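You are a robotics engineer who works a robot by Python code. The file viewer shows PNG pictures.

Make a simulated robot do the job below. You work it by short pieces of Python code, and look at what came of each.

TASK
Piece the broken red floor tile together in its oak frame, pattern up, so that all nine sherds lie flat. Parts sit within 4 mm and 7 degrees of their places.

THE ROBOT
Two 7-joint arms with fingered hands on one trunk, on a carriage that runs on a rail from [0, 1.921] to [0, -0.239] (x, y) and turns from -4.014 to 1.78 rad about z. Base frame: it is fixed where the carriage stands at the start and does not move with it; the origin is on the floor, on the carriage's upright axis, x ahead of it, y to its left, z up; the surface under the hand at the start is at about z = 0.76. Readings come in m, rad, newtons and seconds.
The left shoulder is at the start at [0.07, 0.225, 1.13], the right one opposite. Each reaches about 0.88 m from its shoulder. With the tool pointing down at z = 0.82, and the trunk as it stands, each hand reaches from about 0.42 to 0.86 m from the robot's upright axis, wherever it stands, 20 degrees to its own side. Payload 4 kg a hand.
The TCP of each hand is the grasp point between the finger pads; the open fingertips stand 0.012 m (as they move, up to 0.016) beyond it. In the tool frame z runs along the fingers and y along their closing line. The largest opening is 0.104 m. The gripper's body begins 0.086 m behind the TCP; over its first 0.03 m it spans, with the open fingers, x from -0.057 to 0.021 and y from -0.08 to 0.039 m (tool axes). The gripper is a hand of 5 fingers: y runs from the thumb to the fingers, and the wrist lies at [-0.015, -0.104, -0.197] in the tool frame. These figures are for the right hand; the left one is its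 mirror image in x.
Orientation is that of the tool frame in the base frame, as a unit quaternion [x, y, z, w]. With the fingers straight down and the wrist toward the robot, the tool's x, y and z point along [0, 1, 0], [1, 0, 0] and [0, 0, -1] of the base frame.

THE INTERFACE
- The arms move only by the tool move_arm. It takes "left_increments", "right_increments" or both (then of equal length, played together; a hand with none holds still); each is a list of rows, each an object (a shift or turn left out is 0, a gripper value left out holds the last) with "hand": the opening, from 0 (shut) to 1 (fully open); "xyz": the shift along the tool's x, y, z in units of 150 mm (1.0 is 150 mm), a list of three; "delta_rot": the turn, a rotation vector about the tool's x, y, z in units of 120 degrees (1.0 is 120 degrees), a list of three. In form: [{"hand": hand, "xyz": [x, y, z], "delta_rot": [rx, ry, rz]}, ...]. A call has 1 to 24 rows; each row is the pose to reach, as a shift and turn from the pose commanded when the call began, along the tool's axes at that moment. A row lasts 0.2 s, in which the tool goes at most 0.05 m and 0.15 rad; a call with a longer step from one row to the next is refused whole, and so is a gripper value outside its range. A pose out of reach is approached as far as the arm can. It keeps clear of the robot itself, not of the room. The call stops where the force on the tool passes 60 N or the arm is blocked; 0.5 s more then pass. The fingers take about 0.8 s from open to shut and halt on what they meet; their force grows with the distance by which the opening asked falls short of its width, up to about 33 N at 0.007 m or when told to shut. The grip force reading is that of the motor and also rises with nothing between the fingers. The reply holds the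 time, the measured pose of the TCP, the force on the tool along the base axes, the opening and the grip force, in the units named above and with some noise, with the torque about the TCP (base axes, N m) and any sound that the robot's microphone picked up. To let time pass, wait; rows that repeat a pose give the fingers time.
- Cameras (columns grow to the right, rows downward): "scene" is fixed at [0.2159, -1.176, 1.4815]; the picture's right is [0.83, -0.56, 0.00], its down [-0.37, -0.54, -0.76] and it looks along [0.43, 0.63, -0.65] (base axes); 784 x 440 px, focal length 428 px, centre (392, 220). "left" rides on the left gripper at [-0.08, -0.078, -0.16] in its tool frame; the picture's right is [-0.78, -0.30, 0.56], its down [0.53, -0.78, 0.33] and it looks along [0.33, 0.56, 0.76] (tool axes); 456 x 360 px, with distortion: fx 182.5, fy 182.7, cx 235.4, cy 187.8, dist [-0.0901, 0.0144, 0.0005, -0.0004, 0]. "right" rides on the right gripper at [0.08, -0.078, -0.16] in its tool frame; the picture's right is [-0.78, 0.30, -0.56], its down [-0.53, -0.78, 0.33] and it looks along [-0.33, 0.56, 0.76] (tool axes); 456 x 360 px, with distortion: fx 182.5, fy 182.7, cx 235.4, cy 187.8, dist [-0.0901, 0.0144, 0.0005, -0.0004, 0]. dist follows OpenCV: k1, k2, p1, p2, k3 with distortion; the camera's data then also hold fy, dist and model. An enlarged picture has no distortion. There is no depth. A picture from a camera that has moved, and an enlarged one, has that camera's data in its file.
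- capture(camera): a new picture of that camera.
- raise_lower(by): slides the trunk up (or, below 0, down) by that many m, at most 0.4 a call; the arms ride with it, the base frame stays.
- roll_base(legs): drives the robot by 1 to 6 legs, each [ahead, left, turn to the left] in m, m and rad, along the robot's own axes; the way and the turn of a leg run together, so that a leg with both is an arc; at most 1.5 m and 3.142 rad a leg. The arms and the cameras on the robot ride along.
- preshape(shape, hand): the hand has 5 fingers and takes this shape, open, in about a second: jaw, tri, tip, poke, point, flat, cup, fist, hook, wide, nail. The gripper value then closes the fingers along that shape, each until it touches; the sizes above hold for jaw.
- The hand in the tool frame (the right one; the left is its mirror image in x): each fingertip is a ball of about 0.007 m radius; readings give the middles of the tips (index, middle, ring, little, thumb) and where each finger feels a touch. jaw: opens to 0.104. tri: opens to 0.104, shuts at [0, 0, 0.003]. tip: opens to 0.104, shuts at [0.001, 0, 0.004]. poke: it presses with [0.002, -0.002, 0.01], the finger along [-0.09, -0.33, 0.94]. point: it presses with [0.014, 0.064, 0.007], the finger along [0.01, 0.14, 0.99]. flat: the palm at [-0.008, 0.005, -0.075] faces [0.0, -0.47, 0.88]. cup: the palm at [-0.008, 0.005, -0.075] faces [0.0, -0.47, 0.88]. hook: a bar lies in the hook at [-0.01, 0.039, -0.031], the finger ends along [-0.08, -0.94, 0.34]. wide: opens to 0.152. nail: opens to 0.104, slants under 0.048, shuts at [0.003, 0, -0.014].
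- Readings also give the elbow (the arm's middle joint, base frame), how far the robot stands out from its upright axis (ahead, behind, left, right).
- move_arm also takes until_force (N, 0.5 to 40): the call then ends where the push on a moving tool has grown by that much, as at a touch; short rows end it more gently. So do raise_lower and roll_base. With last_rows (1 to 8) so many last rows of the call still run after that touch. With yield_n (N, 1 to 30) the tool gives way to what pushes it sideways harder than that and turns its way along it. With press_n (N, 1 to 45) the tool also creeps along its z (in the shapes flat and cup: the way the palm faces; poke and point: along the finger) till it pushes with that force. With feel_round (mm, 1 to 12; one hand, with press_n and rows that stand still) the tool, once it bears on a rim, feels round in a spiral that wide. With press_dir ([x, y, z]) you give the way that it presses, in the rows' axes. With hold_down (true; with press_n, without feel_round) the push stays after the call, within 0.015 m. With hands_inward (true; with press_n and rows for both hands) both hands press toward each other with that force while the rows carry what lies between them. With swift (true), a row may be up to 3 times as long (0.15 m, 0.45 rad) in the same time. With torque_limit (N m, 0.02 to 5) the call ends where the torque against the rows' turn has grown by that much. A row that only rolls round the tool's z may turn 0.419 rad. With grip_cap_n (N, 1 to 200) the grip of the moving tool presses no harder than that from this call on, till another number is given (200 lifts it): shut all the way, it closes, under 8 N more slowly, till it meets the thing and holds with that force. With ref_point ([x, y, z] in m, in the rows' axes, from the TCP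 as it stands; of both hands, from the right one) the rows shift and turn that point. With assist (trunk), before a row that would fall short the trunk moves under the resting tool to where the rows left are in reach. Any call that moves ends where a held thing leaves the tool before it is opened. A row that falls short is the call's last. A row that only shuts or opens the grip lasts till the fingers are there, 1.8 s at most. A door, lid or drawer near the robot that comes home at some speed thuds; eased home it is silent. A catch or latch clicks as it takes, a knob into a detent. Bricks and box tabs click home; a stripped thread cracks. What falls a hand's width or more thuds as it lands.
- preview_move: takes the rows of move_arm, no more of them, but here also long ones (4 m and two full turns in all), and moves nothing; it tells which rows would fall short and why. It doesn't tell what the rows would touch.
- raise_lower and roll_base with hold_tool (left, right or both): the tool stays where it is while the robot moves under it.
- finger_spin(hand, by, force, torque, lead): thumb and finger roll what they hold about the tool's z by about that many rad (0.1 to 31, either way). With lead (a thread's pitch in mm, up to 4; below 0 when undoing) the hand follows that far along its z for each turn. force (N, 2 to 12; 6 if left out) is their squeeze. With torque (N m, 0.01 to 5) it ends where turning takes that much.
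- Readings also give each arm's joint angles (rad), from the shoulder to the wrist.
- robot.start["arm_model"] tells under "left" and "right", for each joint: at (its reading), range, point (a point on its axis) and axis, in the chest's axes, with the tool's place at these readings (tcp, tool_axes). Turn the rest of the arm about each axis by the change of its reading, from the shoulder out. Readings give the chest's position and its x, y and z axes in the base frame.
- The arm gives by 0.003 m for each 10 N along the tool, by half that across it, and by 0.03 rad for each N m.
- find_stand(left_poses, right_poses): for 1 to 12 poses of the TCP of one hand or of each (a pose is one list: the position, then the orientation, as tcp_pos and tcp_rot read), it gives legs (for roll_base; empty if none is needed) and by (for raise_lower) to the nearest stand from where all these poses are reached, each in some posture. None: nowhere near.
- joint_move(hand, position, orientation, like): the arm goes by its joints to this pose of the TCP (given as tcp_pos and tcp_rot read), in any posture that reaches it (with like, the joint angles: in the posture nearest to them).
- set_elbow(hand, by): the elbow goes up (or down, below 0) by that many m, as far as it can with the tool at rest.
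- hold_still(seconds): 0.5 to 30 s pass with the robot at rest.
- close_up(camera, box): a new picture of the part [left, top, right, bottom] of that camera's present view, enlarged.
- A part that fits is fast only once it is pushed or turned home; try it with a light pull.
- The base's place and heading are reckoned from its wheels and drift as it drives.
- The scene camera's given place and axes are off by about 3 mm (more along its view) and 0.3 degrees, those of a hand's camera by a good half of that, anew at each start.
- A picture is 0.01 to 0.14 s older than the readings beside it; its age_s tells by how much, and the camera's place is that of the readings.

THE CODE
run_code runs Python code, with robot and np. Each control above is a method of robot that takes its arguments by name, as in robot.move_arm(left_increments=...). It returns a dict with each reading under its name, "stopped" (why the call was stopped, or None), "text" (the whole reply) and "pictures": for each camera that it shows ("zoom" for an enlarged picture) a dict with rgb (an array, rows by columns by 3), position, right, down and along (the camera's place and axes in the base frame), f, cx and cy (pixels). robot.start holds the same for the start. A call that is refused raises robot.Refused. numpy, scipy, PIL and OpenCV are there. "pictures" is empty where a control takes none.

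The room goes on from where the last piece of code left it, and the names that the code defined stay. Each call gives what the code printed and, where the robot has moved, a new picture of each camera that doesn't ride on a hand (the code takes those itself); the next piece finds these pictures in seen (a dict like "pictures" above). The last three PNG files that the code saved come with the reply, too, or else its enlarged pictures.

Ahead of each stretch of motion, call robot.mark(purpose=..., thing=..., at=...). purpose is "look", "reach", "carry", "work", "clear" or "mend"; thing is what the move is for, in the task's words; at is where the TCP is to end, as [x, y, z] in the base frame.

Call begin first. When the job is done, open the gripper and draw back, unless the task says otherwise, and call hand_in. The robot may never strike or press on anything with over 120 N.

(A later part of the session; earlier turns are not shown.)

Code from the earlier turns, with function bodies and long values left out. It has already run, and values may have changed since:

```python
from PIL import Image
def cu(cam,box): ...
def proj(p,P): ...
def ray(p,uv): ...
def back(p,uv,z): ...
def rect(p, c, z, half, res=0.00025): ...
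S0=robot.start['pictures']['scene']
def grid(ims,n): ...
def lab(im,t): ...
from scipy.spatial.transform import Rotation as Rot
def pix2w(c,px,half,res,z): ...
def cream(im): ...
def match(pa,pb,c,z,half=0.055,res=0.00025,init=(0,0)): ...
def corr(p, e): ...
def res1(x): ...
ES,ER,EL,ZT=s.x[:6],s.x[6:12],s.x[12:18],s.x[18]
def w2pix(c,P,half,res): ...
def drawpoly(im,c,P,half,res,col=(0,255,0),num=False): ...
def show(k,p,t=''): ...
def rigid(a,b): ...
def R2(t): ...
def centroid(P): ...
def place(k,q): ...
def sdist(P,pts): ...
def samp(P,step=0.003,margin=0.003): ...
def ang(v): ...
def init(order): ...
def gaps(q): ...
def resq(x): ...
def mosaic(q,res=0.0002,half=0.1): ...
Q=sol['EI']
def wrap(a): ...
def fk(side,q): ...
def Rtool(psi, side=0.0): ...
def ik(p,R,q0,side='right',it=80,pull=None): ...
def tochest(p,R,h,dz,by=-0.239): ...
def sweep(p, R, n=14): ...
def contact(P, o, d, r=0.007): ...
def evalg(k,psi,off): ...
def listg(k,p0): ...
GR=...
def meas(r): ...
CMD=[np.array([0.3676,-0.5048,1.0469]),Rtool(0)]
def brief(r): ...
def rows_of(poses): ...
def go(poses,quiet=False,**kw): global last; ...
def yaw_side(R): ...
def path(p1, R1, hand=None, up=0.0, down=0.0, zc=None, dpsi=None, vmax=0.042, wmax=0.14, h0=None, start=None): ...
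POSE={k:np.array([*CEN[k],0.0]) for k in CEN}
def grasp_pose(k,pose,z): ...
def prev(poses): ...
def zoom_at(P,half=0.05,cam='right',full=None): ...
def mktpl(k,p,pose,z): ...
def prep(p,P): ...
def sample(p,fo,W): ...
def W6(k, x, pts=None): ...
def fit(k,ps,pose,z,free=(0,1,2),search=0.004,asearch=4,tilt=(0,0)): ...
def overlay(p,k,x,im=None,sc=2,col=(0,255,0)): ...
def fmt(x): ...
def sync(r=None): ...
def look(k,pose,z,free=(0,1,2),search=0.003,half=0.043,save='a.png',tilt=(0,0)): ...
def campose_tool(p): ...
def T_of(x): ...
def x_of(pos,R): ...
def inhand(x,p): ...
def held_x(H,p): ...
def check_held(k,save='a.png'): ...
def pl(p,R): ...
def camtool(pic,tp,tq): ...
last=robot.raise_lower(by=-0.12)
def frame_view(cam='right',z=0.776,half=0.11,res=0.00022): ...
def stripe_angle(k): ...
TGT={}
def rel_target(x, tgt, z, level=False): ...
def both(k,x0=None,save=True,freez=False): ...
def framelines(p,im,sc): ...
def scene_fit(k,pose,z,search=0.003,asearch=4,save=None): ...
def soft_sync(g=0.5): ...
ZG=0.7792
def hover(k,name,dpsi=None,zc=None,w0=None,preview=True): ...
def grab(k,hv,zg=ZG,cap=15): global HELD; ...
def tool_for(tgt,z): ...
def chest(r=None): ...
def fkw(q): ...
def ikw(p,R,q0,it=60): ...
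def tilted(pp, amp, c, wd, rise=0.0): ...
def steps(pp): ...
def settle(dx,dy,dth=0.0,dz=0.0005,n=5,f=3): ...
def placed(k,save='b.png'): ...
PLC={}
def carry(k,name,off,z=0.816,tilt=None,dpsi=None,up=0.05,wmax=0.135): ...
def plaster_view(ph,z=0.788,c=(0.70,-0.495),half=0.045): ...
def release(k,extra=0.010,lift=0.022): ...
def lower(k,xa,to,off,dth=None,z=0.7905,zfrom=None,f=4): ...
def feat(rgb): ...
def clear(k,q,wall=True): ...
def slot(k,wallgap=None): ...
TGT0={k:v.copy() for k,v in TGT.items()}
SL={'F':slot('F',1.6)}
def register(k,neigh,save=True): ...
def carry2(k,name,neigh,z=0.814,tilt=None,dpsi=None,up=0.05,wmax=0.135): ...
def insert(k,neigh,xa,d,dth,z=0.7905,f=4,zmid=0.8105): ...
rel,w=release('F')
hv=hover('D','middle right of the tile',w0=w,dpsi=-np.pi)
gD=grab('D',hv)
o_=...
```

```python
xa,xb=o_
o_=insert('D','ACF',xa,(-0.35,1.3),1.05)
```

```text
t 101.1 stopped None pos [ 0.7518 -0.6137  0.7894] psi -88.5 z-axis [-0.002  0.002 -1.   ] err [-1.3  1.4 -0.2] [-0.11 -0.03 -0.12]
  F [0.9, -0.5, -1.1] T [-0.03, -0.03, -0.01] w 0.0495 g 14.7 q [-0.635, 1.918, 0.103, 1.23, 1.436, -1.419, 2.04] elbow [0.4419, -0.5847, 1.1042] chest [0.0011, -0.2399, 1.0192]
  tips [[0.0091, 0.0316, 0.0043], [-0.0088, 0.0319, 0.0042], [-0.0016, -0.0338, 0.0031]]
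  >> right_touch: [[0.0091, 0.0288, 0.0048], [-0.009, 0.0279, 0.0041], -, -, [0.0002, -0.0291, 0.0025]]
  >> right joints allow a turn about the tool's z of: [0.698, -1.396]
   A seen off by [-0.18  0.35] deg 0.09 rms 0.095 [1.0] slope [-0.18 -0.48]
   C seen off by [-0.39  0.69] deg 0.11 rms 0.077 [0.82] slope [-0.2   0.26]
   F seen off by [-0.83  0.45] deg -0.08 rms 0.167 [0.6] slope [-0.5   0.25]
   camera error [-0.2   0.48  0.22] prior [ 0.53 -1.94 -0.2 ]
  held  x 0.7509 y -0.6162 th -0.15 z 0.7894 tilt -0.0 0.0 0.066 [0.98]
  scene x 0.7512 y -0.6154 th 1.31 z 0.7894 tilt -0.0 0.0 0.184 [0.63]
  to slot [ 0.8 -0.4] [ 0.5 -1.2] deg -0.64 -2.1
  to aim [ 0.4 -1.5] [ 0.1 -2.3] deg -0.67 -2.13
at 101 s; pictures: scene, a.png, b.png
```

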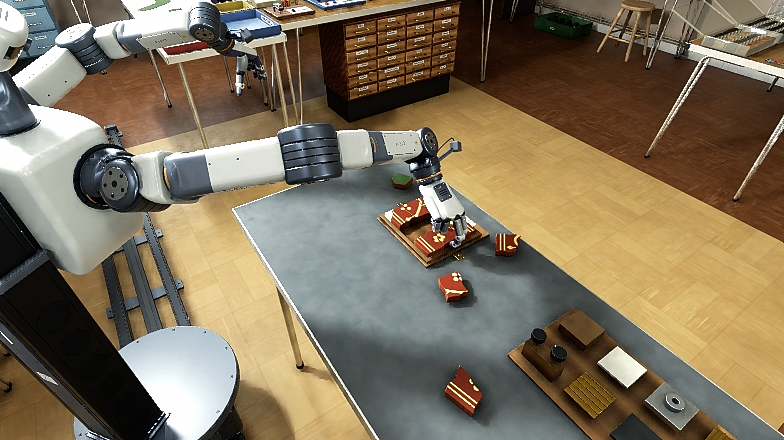

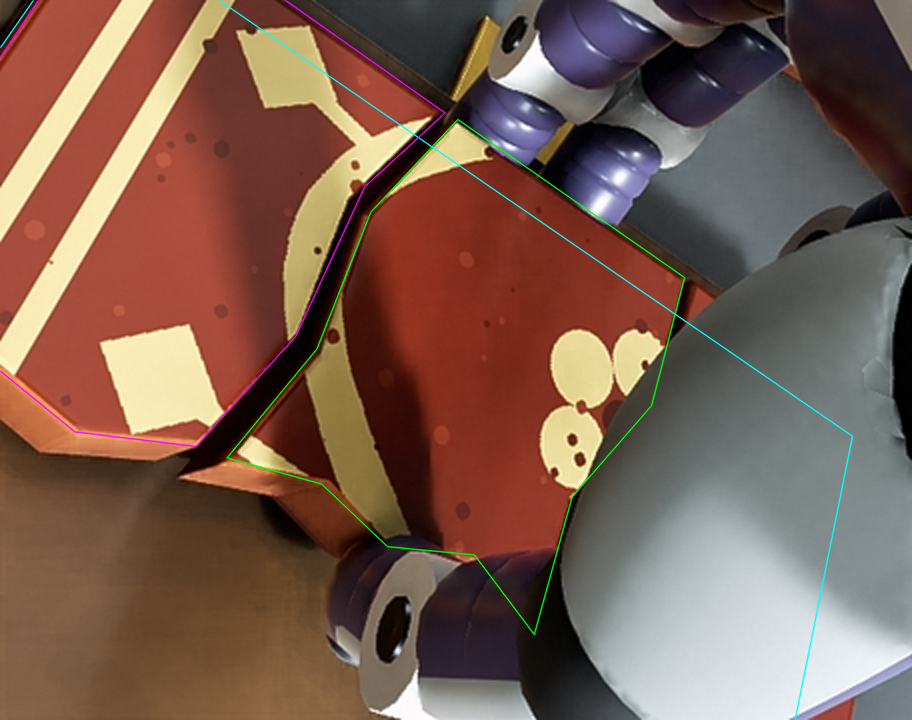

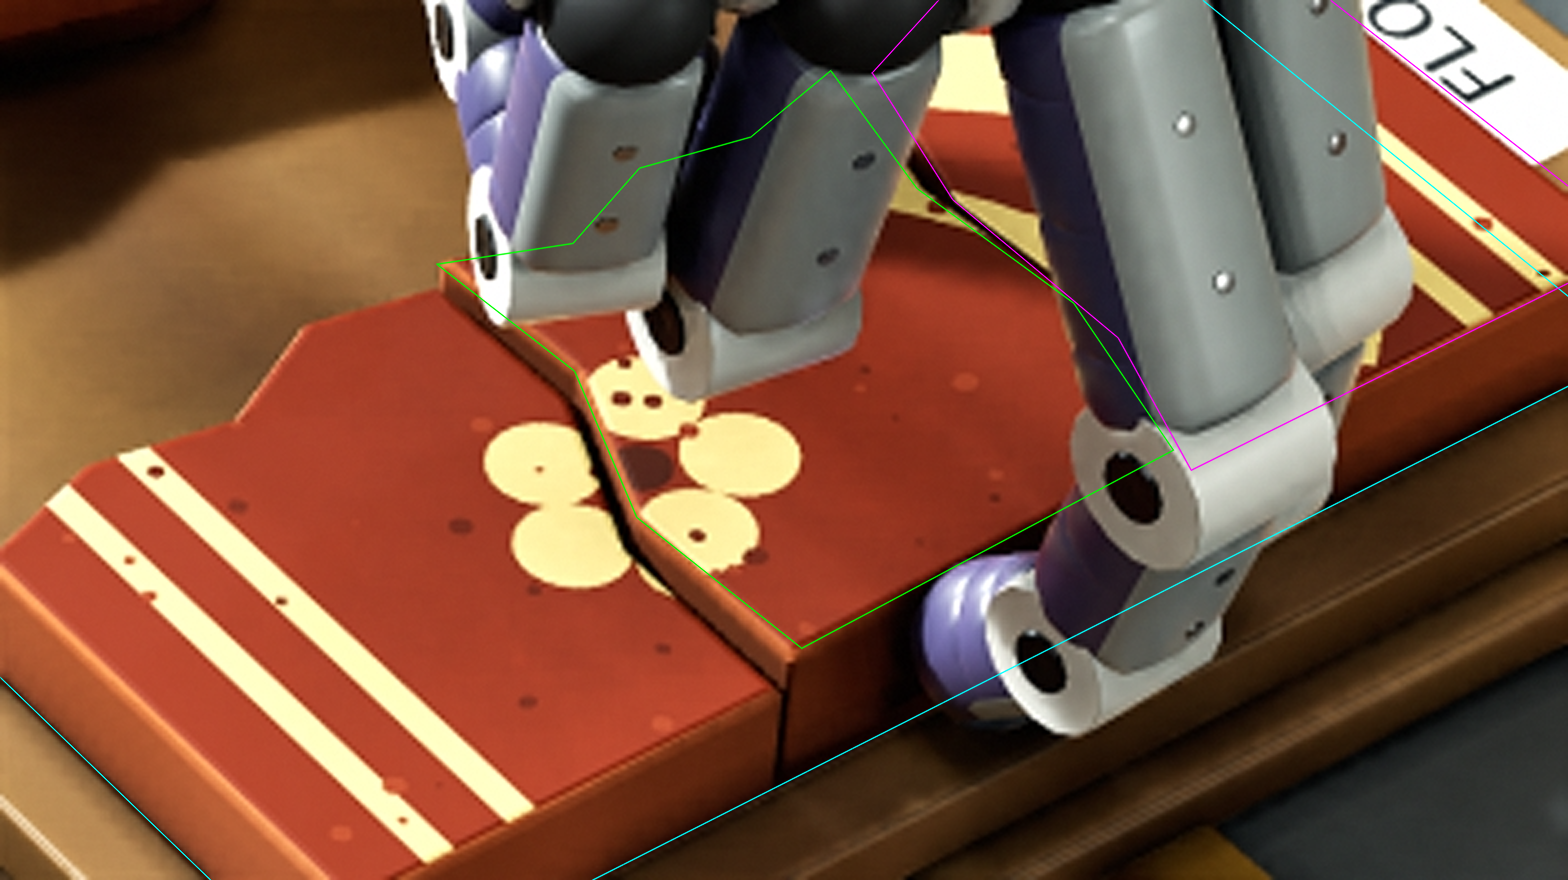

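```python
settle(0.5,-1.7,-0.4,dz=0.0005)
o_=register('D','ACF')
```

```text
t 103.1 stopped stopped in row 7 (right hand): the force on the tool changed by as much as was asked; the commanded pose now lies on the row's line, as far along as the tool got pos [ 0.7525 -0.616   0.7883] psi -88.5 z-axis [-0.002 -0.    -1.   ] err [0. 0. 0.] [0. 0. 0.]
  F [-0.2, 0.4, 0.1] T [-0.04, -0.01, 0.0] w 0.0499 g 15.0 q [-0.641, 1.916, 0.105, 1.227, 1.435, -1.415, 2.037] elbow [0.4419, -0.5847, 1.1042] chest [0.0008, -0.2398, 1.0192]
  tips [[0.0091, 0.0316, 0.0043], [-0.0088, 0.0319, 0.0042], [-0.0016, -0.0338, 0.0031]]
  >> right_touch: [[0.0088, 0.0283, 0.004], [-0.0093, 0.0285, 0.0051], -, -, [0.001, -0.0292, 0.0029]]
  >> right joints allow a turn about the tool's z of: [0.698, -1.396]
  >> stopped in row 7 (right hand): the force on the tool changed by as much as was asked; the commanded pose now lies on the row's line, as far along as the tool got
   A seen off by [-0.41 -0.24] deg 0.14 rms 0.097 [1.0] slope [-0.18 -0.47]
   C seen off by [-0.74  0.26] deg 0.11 rms 0.081 [0.81] slope [-0.19  0.27]
   F seen off by [-1.23  0.05] deg -0.00 rms 0.169 [0.59] slope [-0.5   0.27]
   camera error [-0.44  0.02  0.55] prior [-0.77 -1.66  0.46]
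  held  x 0.7508 y -0.6176 th -0.02 z 0.7885 tilt -0.1 -0.0 0.068 [0.98]
  scene x 0.7512 y -0.6168 th 0.61 z 0.7885 tilt -0.1 -0.0 0.186 [0.63]
  to slot [0.9 1. ] [0.5 0.2] deg -0.77 -1.4
  to aim [ 0.5 -0.1] [ 0.1 -0.9] deg -0.8 -1.43
at 103 s; pictures: scene, a.png, b.png
```

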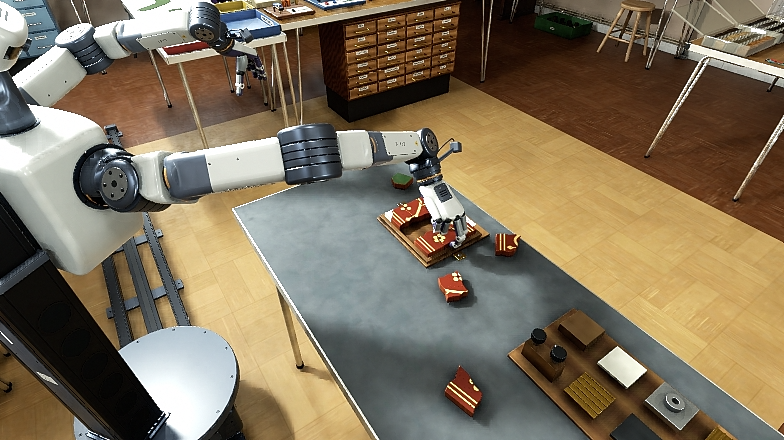

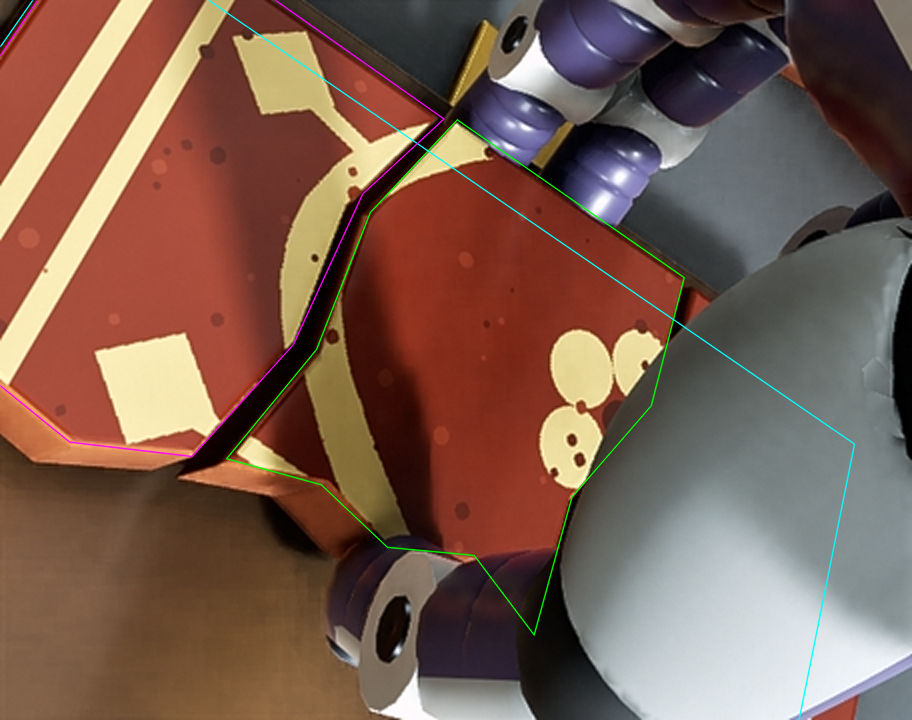

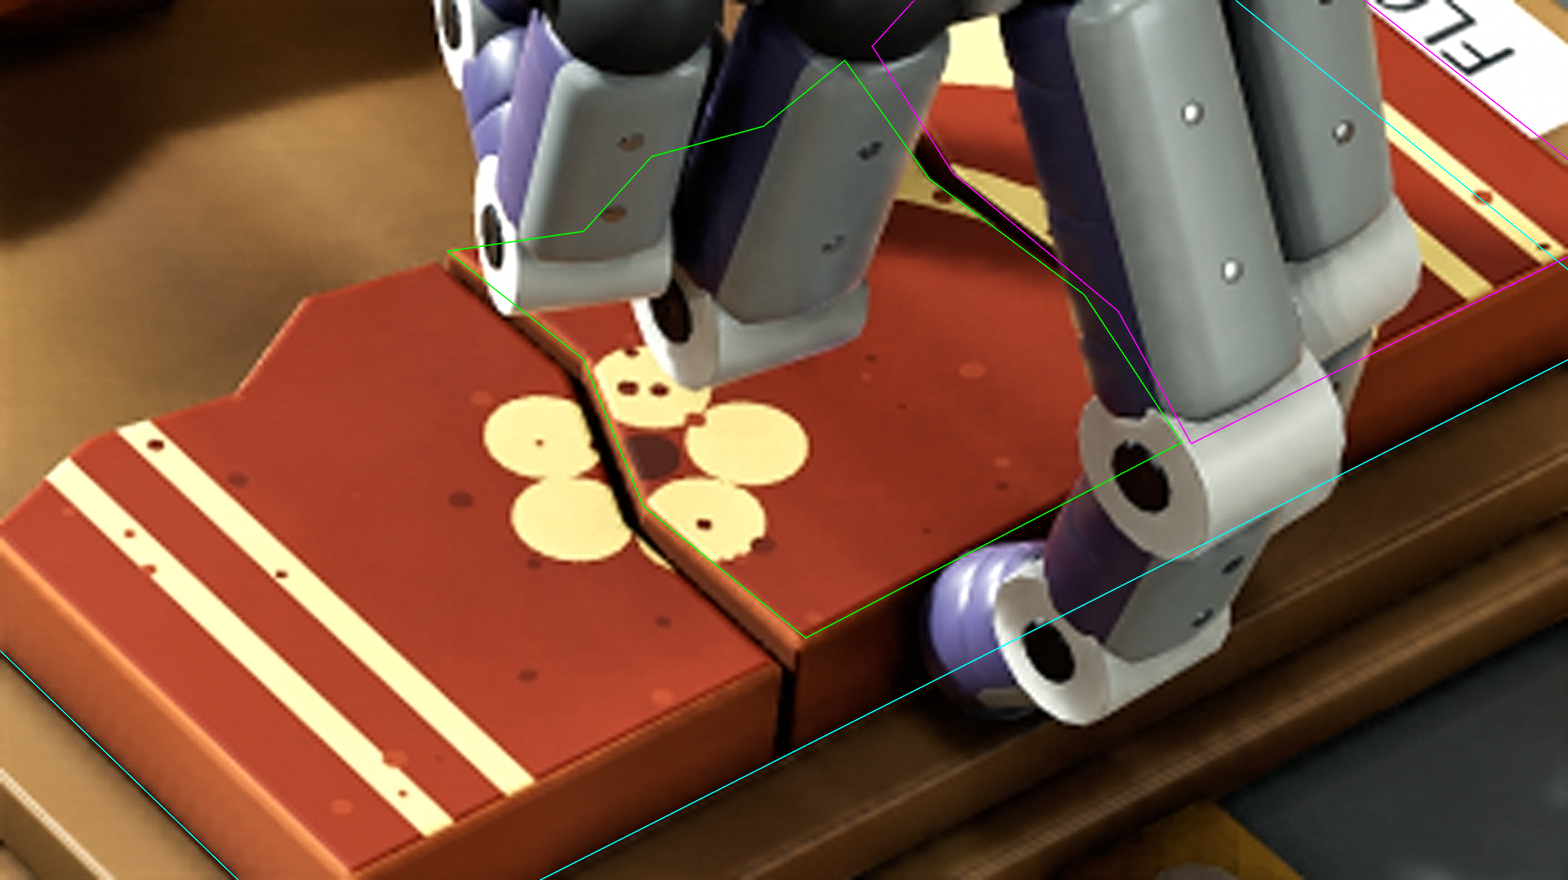

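```python
rel,w=release('D'); go(rel); soft_sync(0.4)
c,Rc=chest(); sh=c+Rc@[0.07,-0.225,0]; print(sh)
for g in [(0,0.0085,-10,43),(0,0.0085,-14,43),(0,0.0,-10,47.6),(0,-0.012,-6,53),(0,-0.013,-8,53),(3,-0.012,-6,53)]:
    GR['I']=g; pg,Rg=grasp_pose('I',POSE['I'],ZG); wv=pg+Rg@[-0.015,-0.104,-0.197]
    ds=[np.linalg.norm(wv-(np.array([0,-0.24,1.019])+Rot.from_rotvec([0,0,h]).as_matrix()@[0.07,-0.225,0])) for h in (0.63,0.45)]
    pp=path(pg+[0,0,0.026],Rg,up=0.02,down=0.02)
    t=robot.preview_move(right_increments=rows_of(pp+[(pg,Rg,None)]))['text'].split('right fingertips')[0].strip()
    print(g,np.round(ds,3),[np.round(np.array(v)*[1000,1],1) for v in evalg('I',np.radians(g[0]),g[1])],t)
```

```text
t 105.0 stopped None pos [ 0.7516 -0.616   0.8099] psi -88.5 z-axis [-0.002  0.002 -1.   ] err [-0.9  0.  -0.4] [ 0.11  0.   -0.  ]
  F [0.4, -0.3, 0.7] T [-0.01, -0.04, -0.02] w 0.0679 g 0.1 q [-0.565, 1.918, 0.086, 1.229, 1.428, -1.461, 2.007] elbow [0.4422, -0.5911, 1.1092] chest [0.001, -0.2398, 1.0192]
  tips [[0.0092, 0.04, 0.0034], [-0.0082, 0.0409, 0.004], [-0.0007, -0.0421, 0.0034]]
  >> right joints allow a turn about the tool's z of: [0.698, -2.967]
[ 0.190061  -0.3804515  1.019193 ]
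(0, 0.0085, -10, 43) [0.657 0.653] [array([ 25.8, -29.2]), array([31.1,  0.3]), array([31.2,  0.3])] every row is in reach
(0, 0.0085, -14, 43) [0.645 0.642] [array([ 25.8, -29.2]), array([31.1,  0.3]), array([31.2,  0.3])] every row is in reach
(0, 0.0, -10, 47.6) [0.649 0.646] [array([ 30.5, -29.2]), array([31.1,  0.3]), array([31.2,  0.3])] every row is in reach
(0, -0.012, -6, 53) [0.65  0.647] [array([35.9, -7.5]), array([31.2,  0.3]), array([31.3,  0.3])] every row is in reach
(0, -0.013, -8, 53) [0.644 0.64 ] [array([36. , -7.5]), array([31.2,  0.3]), array([31.3, -2. ])] every row is in reach
(3, -0.012, -6, 53) [0.644 0.641] [array([ 36.8, -10.5]), array([31. , -2.7]), array([30.2, -2.7])] every row is in reach
at 105 s; pictures: scene
```

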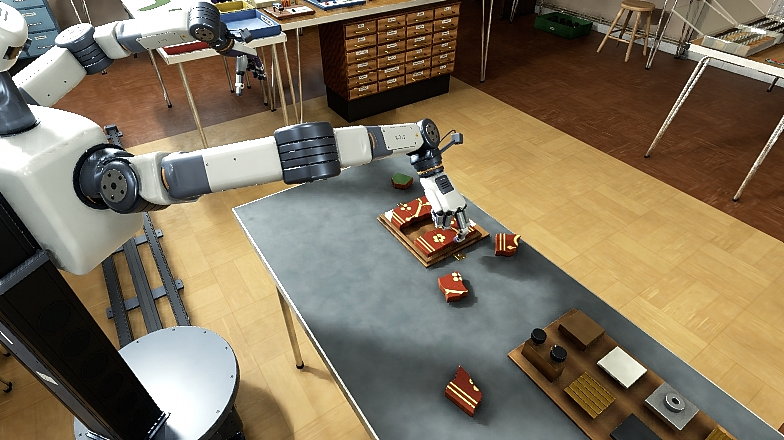

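```python
GR['I']=(0,0.009,-12,42.5)
hv=hover('I','far middle of the tile',w0=w)
if hv:
    for k in 'CAHBFD':
        try: placed(k,'b.png' if k=='D' else None)
        except Exception as ex: print(k,'hidden')
```

```text
t 108.1 stopped None pos [ 0.5281 -0.9449  0.8041] psi -167.2 z-axis [ 0.039 -0.197 -0.98 ] err [-1.6  0.7 -1.1] [ 0.36  0.41 -0.22]
  F [0.8, -0.6, 0.0] T [-0.04, 0.03, 0.0] w 0.061 g 0.1 q [0.333, 1.723, -1.246, 0.48, 1.848, -1.621, 2.351] elbow [0.3818, -0.655, 1.0526] chest [0.0009, -0.2394, 1.0209]
  tips [[0.0087, 0.0366, 0.0045], [-0.0094, 0.0384, 0.0042], [0.0001, -0.0387, 0.003]]
  >> right joints allow a turn about the tool's z of: [0.0, -3.665]
I hand: x 0.5281 y -0.9364 th -0.01 z 0.7800 tilt 0.0 0.0 rms 0.016 [0.83]
  scene: x 0.5276 y -0.9368 th -0.03 z 0.7800 tilt 0.0 0.0 0.023 [0.48]  model [ 0.5277 -0.9368  0.    ]
  delta mm [  1.1   1.3 -26.2] cam [  80.6  -78.5 -161.4] cam-cmd [ 0.1 -1.3  0.7]
C placed x 0.7985 y -0.4953 th -250.91 z 0.7880 tilt 0.0 0.0 0.023 [1.0] from aim [-0.8 -0.7] from nominal [0.3 0.7] -0.0
A placed x 0.8010 y -0.6144 th -146.80 z 0.7880 tilt 0.0 0.0 0.1 [0.82] from aim [0.1 1. ] from nominal [ 1.  -0.3] -0.3
H placed x 0.7021 y -0.4977 th 102.78 z 0.7880 tilt 0.0 0.0 0.013 [0.49] from aim [-0.2 -0. ] from nominal [-0.8  0.2] 0.6
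numpy/_core/fromnumeric.py:3860: RuntimeWarning: Mean of empty slice.
  return _methods._mean(a, axis=axis, dtype=dtype,
numpy/_core/_methods.py:144: RuntimeWarning: invalid value encountered in divide
  ret = ret.dtype.type(ret / rcount)
B placed x 0.6980 y -0.6188 th 128.52 z 0.7880 tilt 0.0 0.0 nan [0.0] from aim [-3. -3.] from nominal [-3.9 -4.5] -4.0
F placed x 0.7498 y -0.4962 th 18.52 z 0.7880 tilt 0.0 0.0 0.03 [1.0] from aim [-0.3 -0.6] from nominal [-0.7  0.2] 0.5
D placed x 0.7511 y -0.6163 th -1.15 z 0.7880 tilt 0.0 0.0 0.028 [0.02] from aim [-0.1  1.4] from nominal [-0.2  0.4] -0.3
at 108 s; pictures: scene, a.png, b.png
```

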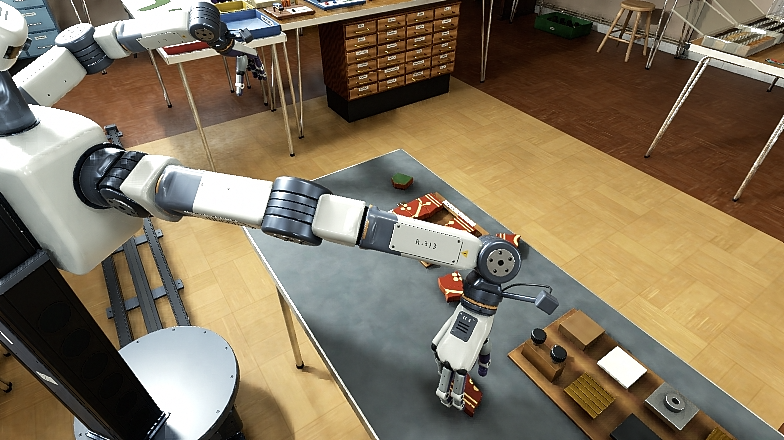

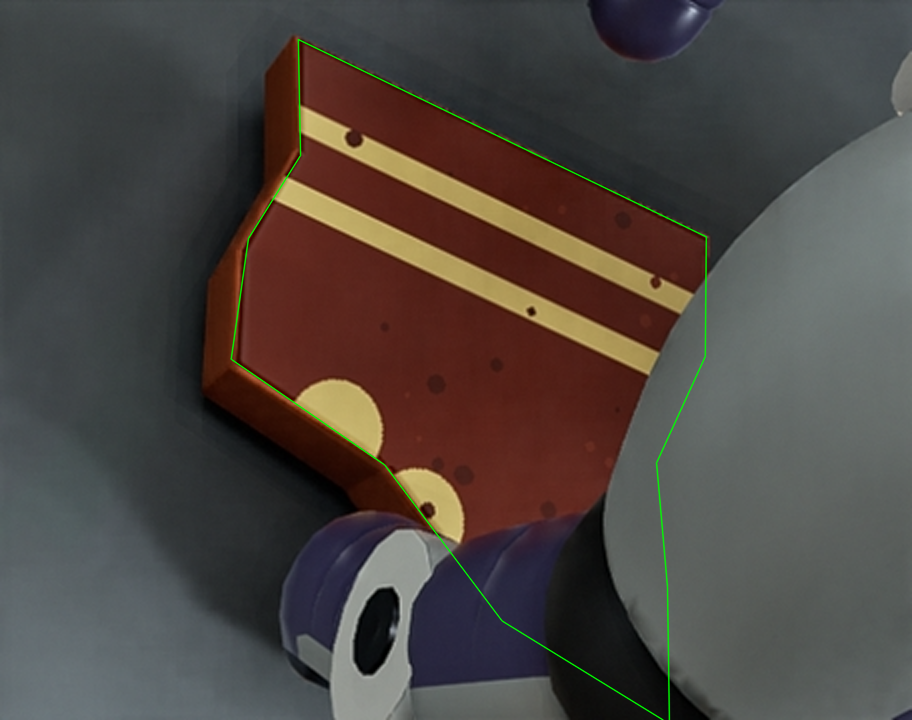

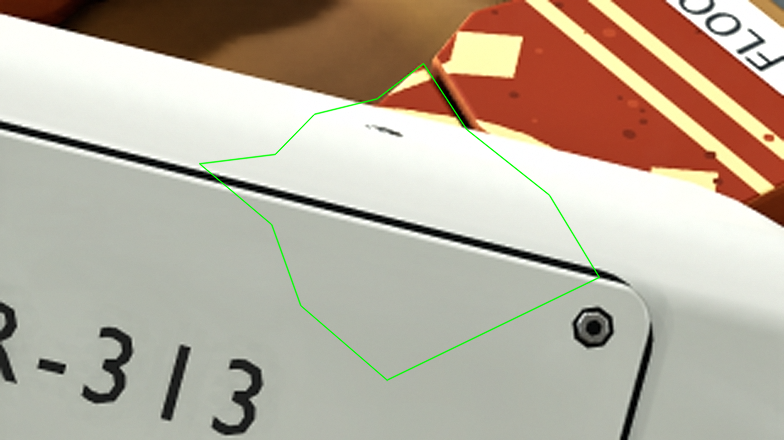

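```python
PLC['B']=np.array([0.7009,-0.6161,np.radians(132.48)]); PLC['H']=np.array([0.7020,-0.4977,np.radians(102.52)]); PLC['D']=np.array([0.7511,-0.6168,np.radians(-0.5)])
def placed(k,save='b.png'):
    x,e,o=scene_fit(k,PLC.get(k,TGT[k]),0.788,save=save)
    if not(o[0]>0.7 and e<0.13): print(k,'hidden',o,e); return
    print(k,'placed',fmt(x),round(e,3),o,'from nominal',np.round((x[:2]-Q[k][:2])*1000,1),round(np.degrees(wrap(x[2]-TGT0[k][2])),1)); PLC[k]=x[:3]
def grasp_pose(k,pose,z):
    psi,off,sd,w=GR[k]; a=np.radians(psi)-Q[k][2]+pose[2]
    t,i,m=evalg(k,np.radians(psi),off); mid=((i[0]+m[0])/2-t[0])/2
    return np.array([*(pose[:2]+off*np.array([-np.sin(a),np.cos(a)])+mid*np.array([np.cos(a),np.sin(a)])),z]),Rtool(a,np.radians(sd))
SL['I']=slot('I',1.6); TGT['I']=slot('I',0.5)
gI=grab('I',hv,zg=0.7790)
p1,R1_=tool_for(SL['I'],0.814); pp=path(p1,R1_,up=0.06,down=0.015,dpsi=np.pi,wmax=0.135); print(len(pp),steps(pp)); prev(pp[-23:]+[(p1-[0,0,0.027],R1_,None)])
```

```text
I slot from nominal [ 0.02 -0.04] -0.41 {'C': np.float64(0.9), 'A': np.float64(1.34), 'D': np.float64(0.98), 'wall': np.float64(1.57)}
I slot from nominal [1.01 0.17] -0.57 {'C': np.float64(1.06), 'A': np.float64(1.68), 'D': np.float64(1.08), 'wall': np.float64(0.48)}
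t 110.7 stopped None pos [ 0.5269 -0.9433  0.779 ] psi -167.3 z-axis [ 0.048 -0.201 -0.978] err [-0.3  1.2  0.1] [ 0.18  0.07 -0.32]
  F [-0.3, -0.8, 0.1] T [-0.03, -0.01, -0.02] w 0.038 g 14.8 q [0.351, 1.705, -1.333, 0.513, 1.908, -1.56, 2.391] elbow [0.3849, -0.6534, 1.0448] chest [0.0009, -0.2395, 1.0208]
  tips [[0.0095, 0.0256, 0.0044], [-0.0084, 0.0263, 0.004], [-0.0003, -0.0267, 0.0026]]
  >> right_mean force: [0.09, -0.12, 0.09]
  >> right_touch: [[0.0088, 0.0212, 0.0043], [-0.0085, 0.0226, 0.0043], -, -, [-0.0005, -0.0218, 0.0015]]
  >> right joints allow a turn about the tool's z of: [0.0, -3.665]
I hand: x 0.5278 y -0.9358 th 1.70 z 0.7800 tilt 0.0 0.0 rms 0.045 [0.69]
  6dof x 0.5271 y -0.9353 th 2.30 z 0.7788 tilt -1.7 0.6 0.02
  held [-9.1 -3.1 -2.9] 6dof [-9.5 -2.5 -1.7] cam [  80.3  -77.5 -160.3]
25 (np.float64(0.031671876058302406), 0.13066609557021255)
every row is in reach
right fingertips at the last pose, as now bent (base frame): [[0.83, -0.538, 0.784], [0.829, -0.555, 0.78], [0.795, -0.583, 0.841], [0.793, -0.595, 0.844], [0.776, -0.545, 0.783]]
at 111 s; pictures: scene, a.png
```

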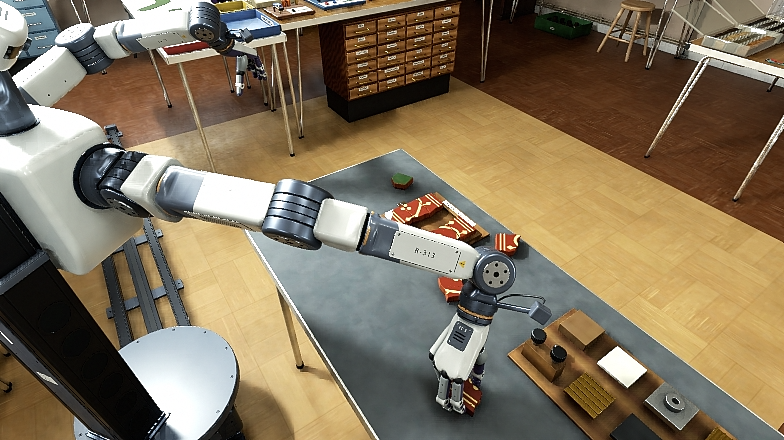

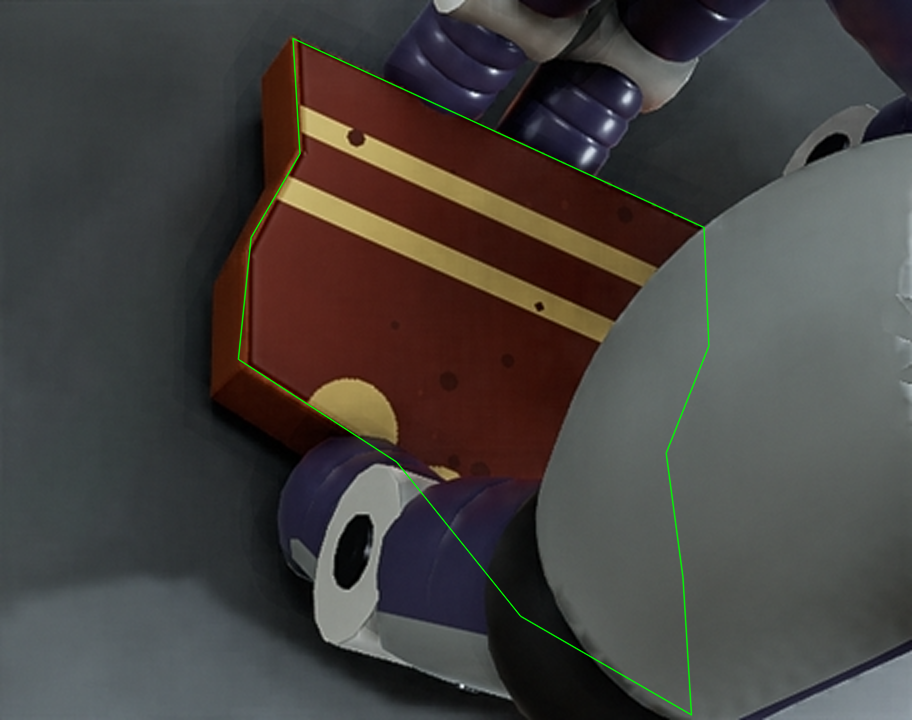

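```python
o_=carry2('I','far middle of the tile','CFH',z=0.816,up=0.06,dpsi=np.pi,wmax=0.145)
```

```text
23 (np.float64(0.03223841756955253), 0.14359402318058306)
t 115.7 stopped None pos [ 0.8029 -0.5464  0.8154] psi -2.3 z-axis [ 0.008  0.209 -0.978] err [ 0.4 -0.4  0.4] [ 0.07 -0.15 -0.12]
  F [-0.2, 0.5, -0.3] T [-0.01, 0.01, 0.01] w 0.038 g 15.7 q [0.522, 1.705, -0.742, 1.283, 1.735, -0.724, 0.363] elbow [0.3858, -0.6543, 1.0547] chest [0.001, -0.2395, 1.0204]
  tips [[0.0095, 0.0256, 0.0044], [-0.0084, 0.0263, 0.004], [-0.0003, -0.0267, 0.0026]]
  >> right_touch: [[0.0099, 0.0209, 0.0044], [-0.0089, 0.022, 0.0037], -, -, [-0.0014, -0.0227, 0.0018]]
  >> right joints allow a turn about the tool's z of: [1.92, -1.047]
   C seen off by [1.26 0.32] deg 0.03 rms 0.026 [1.0] slope [0.34 0.02]
   F seen off by [1.09 0.33] deg 0.01 rms 0.038 [1.0] slope [0.1  0.02]
   H seen off by [0.91 0.37] deg 0.06 rms 0.030 [1.0] slope [-0.14  0.01]
   camera error [1.06 0.32 0.4 ] prior [ 2.17 -1.16  0.09]
  held  x 0.8003 y -0.5554 th 166.28 z 0.8156 tilt 0.3 -0.1 0.027 [0.67]
  scene x 0.8002 y -0.5550 th 165.73 z 0.8156 tilt 0.3 -0.1 0.104 [0.95]
  to slot [-1.2  0. ] [-1.1 -0.4] deg 0.31 0.87
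  to aim [-0.2  0.2] [-0.1 -0.2] deg 0.15 0.7
at 116 s; pictures: scene, a.png, b.png
```

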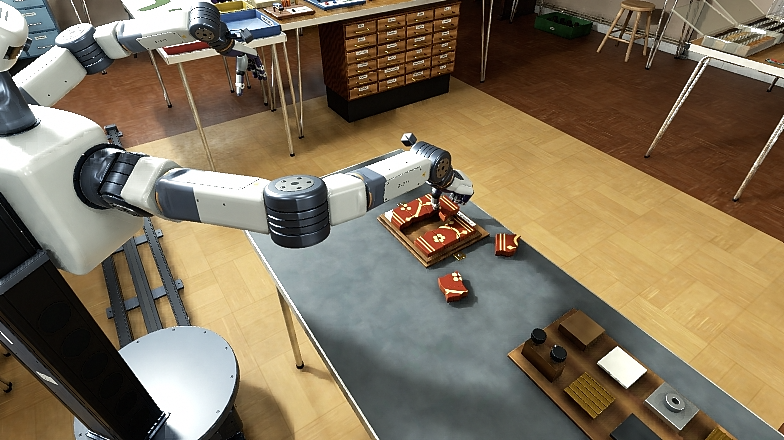

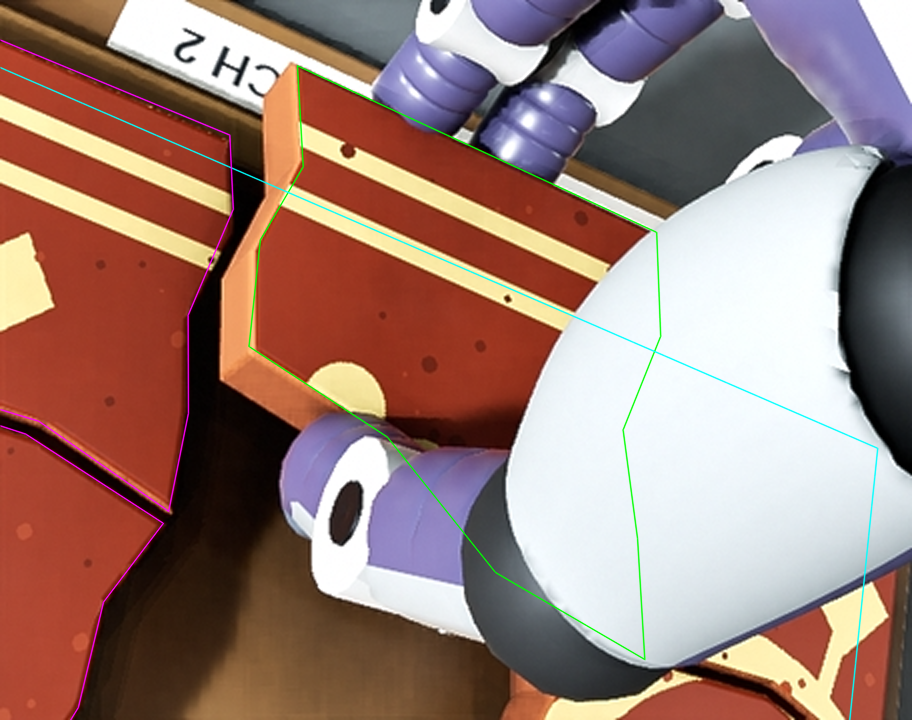

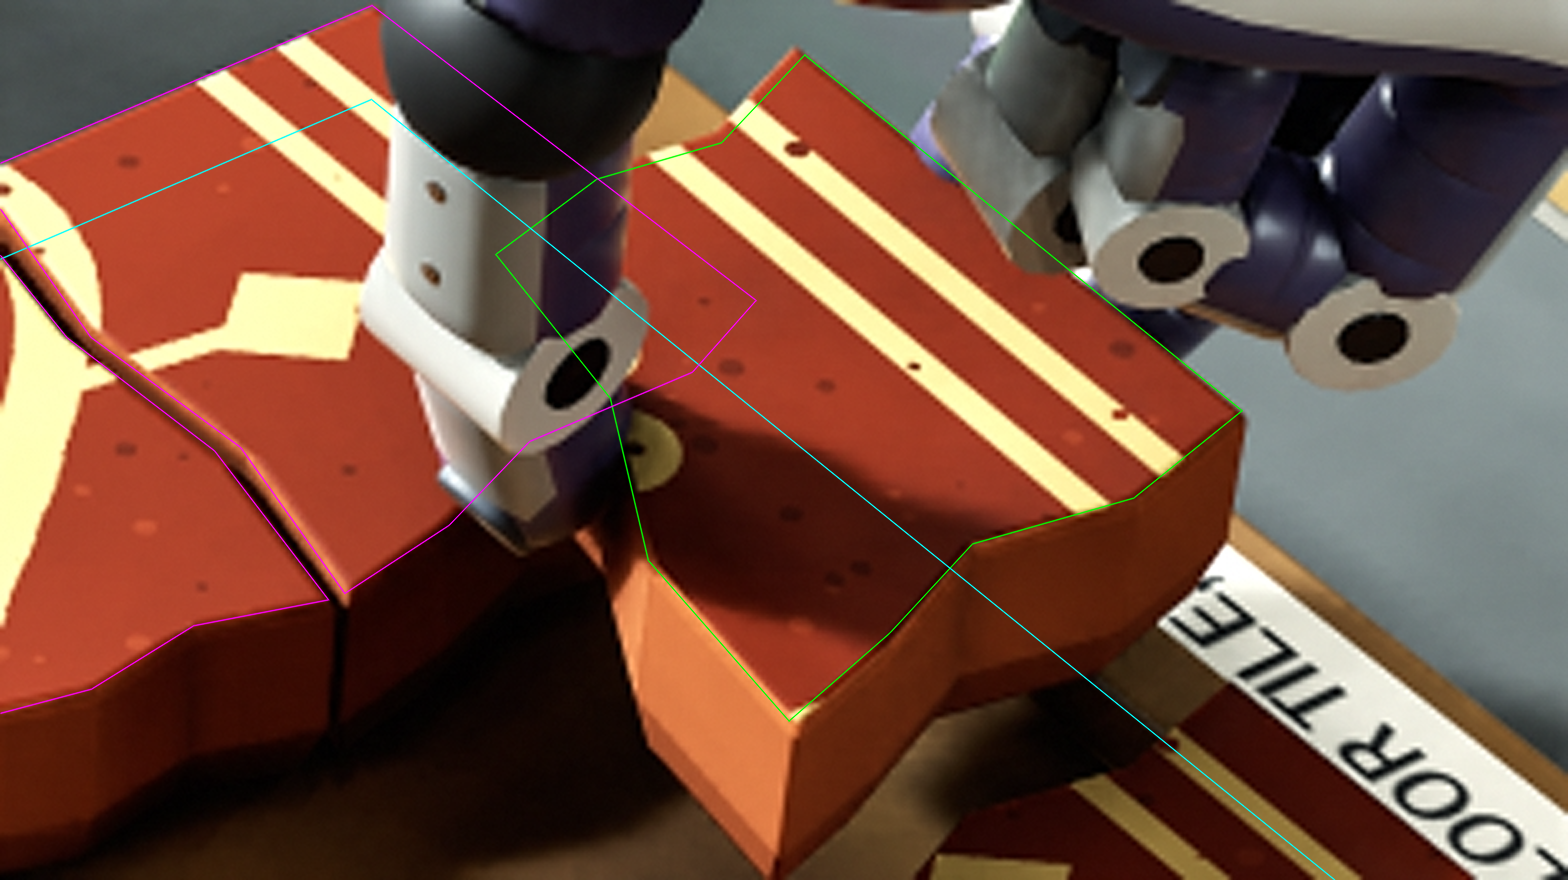

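```python
for k in 'DBA': placed(k,None)
SL['I']=slot('I',1.6); TGT['I']=slot('I',0.5)
def joint6(k,x0,e):
    f=robot.capture(camera='right')['pictures']['right']
    p=zoom_at([x0[0],x0[1],x0[3]],0.05,full=f); pc=corr(p,ER); pc['position']=pc['position']-np.array(e)/1000
    zs=corr(zoom_at([x0[0],x0[1],x0[3]],0.05,'scene',S0),ES)
    x,er,o=fit(k,[pc,zs],x0[:3],x0[3],free=range(6),search=0,tilt=x0[4:]); print('joint',fmt(x),round(er,3),o,'to slot',np.round((SL[k][:2]-x[:2])*1000,1),round(np.degrees(wrap(SL[k][2]-x[2])),2))
    for nm,q in (('hand',pc),('scene',zs)):
        y,er,o=fit(k,q,x[:3],x[3],free=(0,1,2,4,5),search=0,tilt=x[4:]); print(nm,fmt(y),round(er,3),o)
    Image.fromarray(overlay(pc,k,x)).save('a.png'); Image.fromarray(overlay(zs,k,x)).save('b.png')
    return x
xj=joint6('I',o_[0],(1.06,0.32,0.4))
```

```text
D placed x 0.7514 y -0.6165 th -0.73 z 0.7880 tilt 0.0 0.0 0.022 [1.0] from nominal [0.1 0.2] -0.3
B placed x 0.7009 y -0.6160 th 132.49 z 0.7880 tilt 0.0 0.0 0.06 [1.0] from nominal [-1.  -1.7] -0.0
A placed x 0.8010 y -0.6143 th -146.81 z 0.7880 tilt 0.0 0.0 0.117 [0.99] from nominal [ 1.  -0.2] -0.3
I slot from nominal [0.04 0.02] -0.4 {'C': np.float64(0.86), 'A': np.float64(1.29), 'D': np.float64(0.91), 'wall': np.float64(1.56)}
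I slot from nominal [1.02 0.25] -0.56 {'C': np.float64(0.99), 'A': np.float64(1.65), 'D': np.float64(1.04), 'wall': np.float64(0.48)}
joint x 0.8004 y -0.5552 th 166.67 z 0.8155 tilt 1.4 0.4 0.08 [0.68, 0.95] to slot [-1.3 -0.2] -0.07
hand x 0.8004 y -0.5553 th 167.14 z 0.8155 tilt 2.2 -0.1 0.026 [0.67]
scene x 0.8004 y -0.5549 th 165.92 z 0.8155 tilt 0.5 0.2 0.098 [0.95]
at 116 s; pictures: a.png, b.png
```

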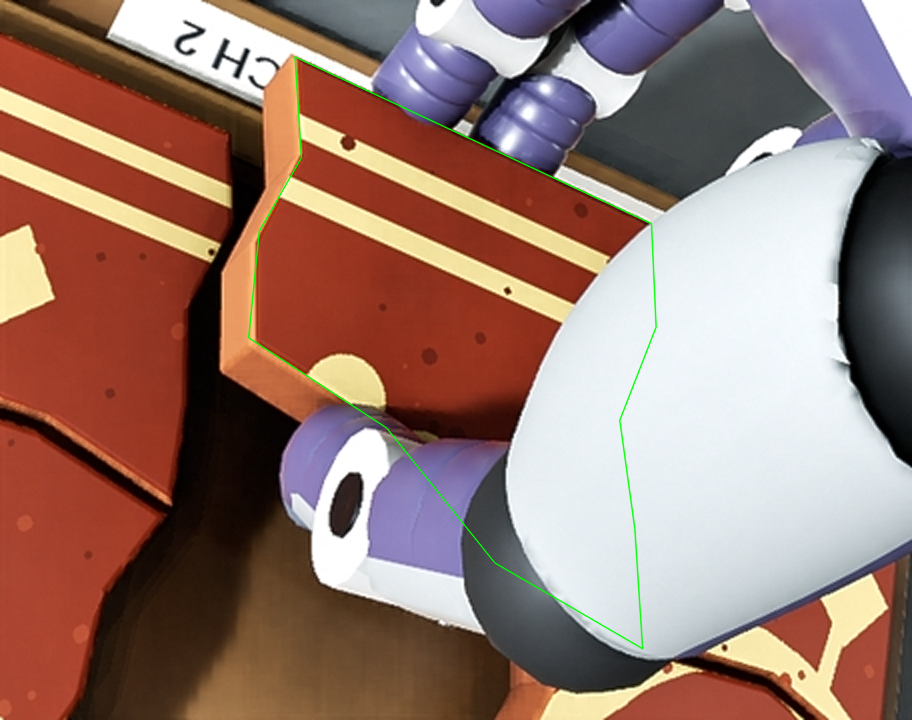

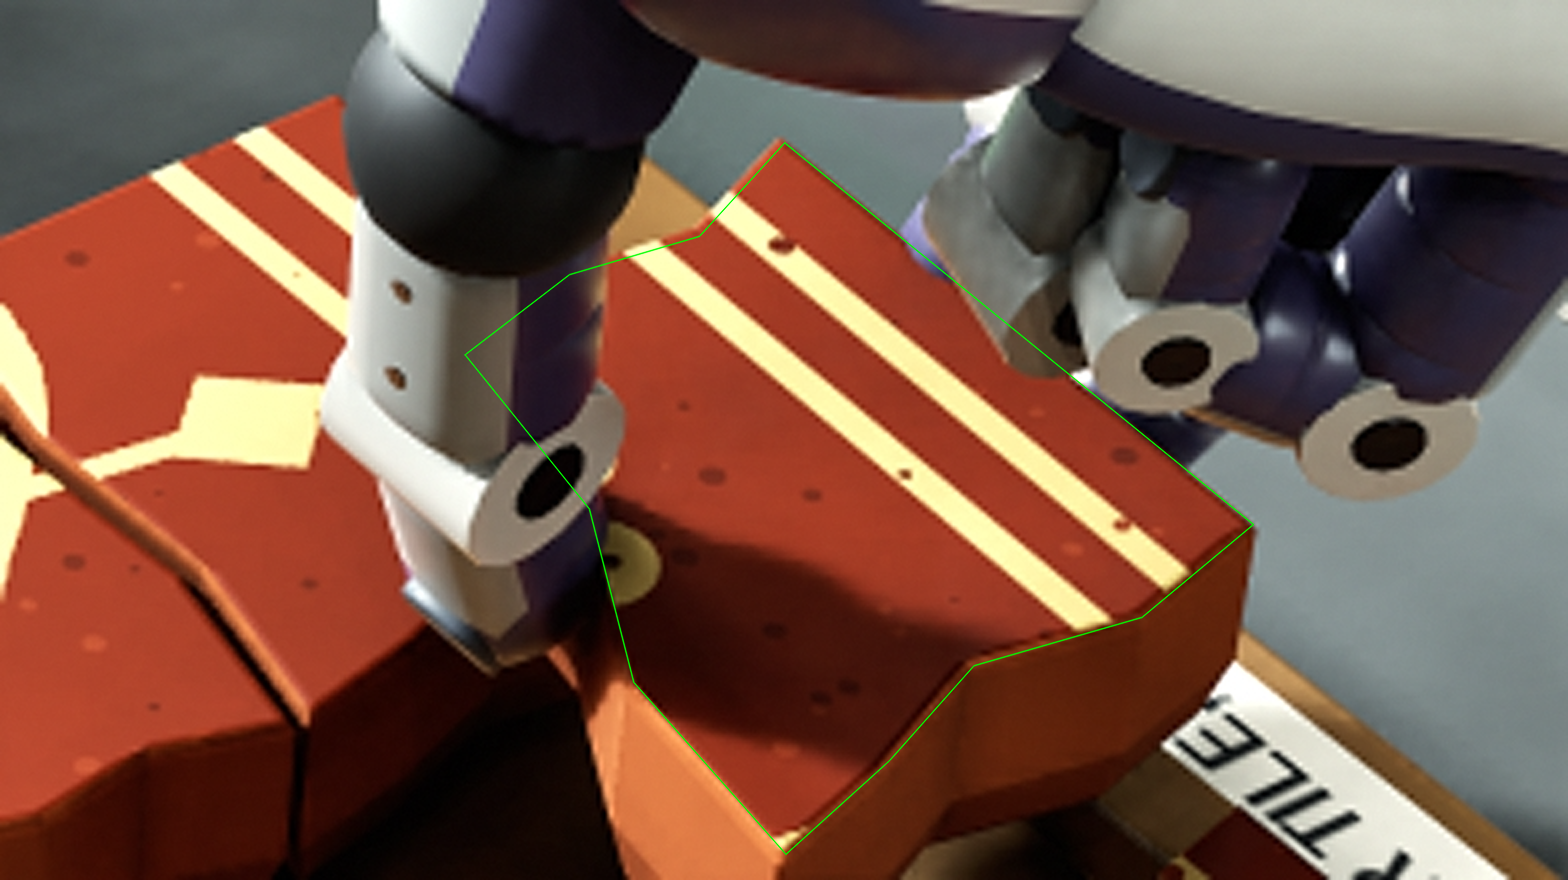

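```python
def insert(k,neigh,xa,d,dth,z=0.7905,f=4,zmid=0.8105,level=False):
    tg=np.array([xa[0]+d[0]/1000,xa[1]+d[1]/1000,xa[2]+np.radians(dth)])
    zm=min(zmid,xa[3]); pa,Ra=rel_target(xa,tg,zm,level=level)
    pp=[((CMD[0]+pa)/2+(pa-CMD[0])*[0.25,0.25,0],Ra,None),(pa,Ra,None)]
    n=int(np.ceil((zm-z)/0.004))
    pp+=[(pa-[0,0,(zm-z)*i/n],Ra,None) for i in range(1,n+1)]
    go(pp,until_force=f)
    return register(k,neigh)
xj2=xj.copy(); xj2[4]=np.radians(1.3); xj2[5]=np.radians(0.2)
f_=robot.capture(camera='right')['pictures']['right']; xh=xj2.copy(); xh[[0,1,3]]+=np.array([1.06,0.32,0.4])/1000
HELD=inhand(xh,f_)
o_=insert('I','CFH',xj2,(-1.1,-0.1),0.0,z=0.7925,level=True,zmid=0.8115)
```

```text
t 117.6 stopped None pos [ 0.8015 -0.5464  0.7903] psi -2.4 z-axis [ 0.008  0.187 -0.982] err [-0.1 -0.1 -1.7] [ 0.03  0.15 -0.23]
  F [-0.2, 0.4, -1.0] T [0.0, -0.05, -0.03] w 0.038 g 14.3 q [0.496, 1.693, -0.771, 1.295, 1.695, -0.674, 0.396] elbow [0.3892, -0.6535, 1.0517] chest [0.001, -0.2395, 1.0204]
  tips [[0.0095, 0.0256, 0.0044], [-0.0084, 0.0263, 0.004], [-0.0003, -0.0267, 0.0026]]
  >> right_touch: [[0.009, 0.0223, 0.0034], [-0.0092, 0.0224, 0.0043], -, -, [-0.0012, -0.0225, 0.0013]]
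  >> right joints allow a turn about the tool's z of: [1.92, -1.047]
   C seen off by [ 1.76 -0.04] deg 0.11 rms 0.029 [1.0] slope [0.4 0. ]
   F seen off by [ 1.28 -0.15] deg 0.09 rms 0.043 [1.0] slope [ 0.12 -0.  ]
   H seen off by [ 0.75 -0.17] deg 0.08 rms 0.042 [1.0] slope [-0.15 -0.01]
   camera error [ 1.04 -0.12  1.86] prior [ 1.6  -1.01  2.37]
  held  x 0.7986 y -0.5551 th 166.74 z 0.7916 tilt -0.2 0.2 0.025 [0.67]
  scene x 0.7990 y -0.5542 th 166.51 z 0.7916 tilt -0.2 0.2 0.102 [0.94]
  to slot [ 0.5 -0.2] [ 0.1 -1.1] deg -0.13 0.09
  to aim [1.5 0. ] [ 1.1 -0.9] deg -0.3 -0.07
at 118 s; pictures: scene, a.png, b.png
```

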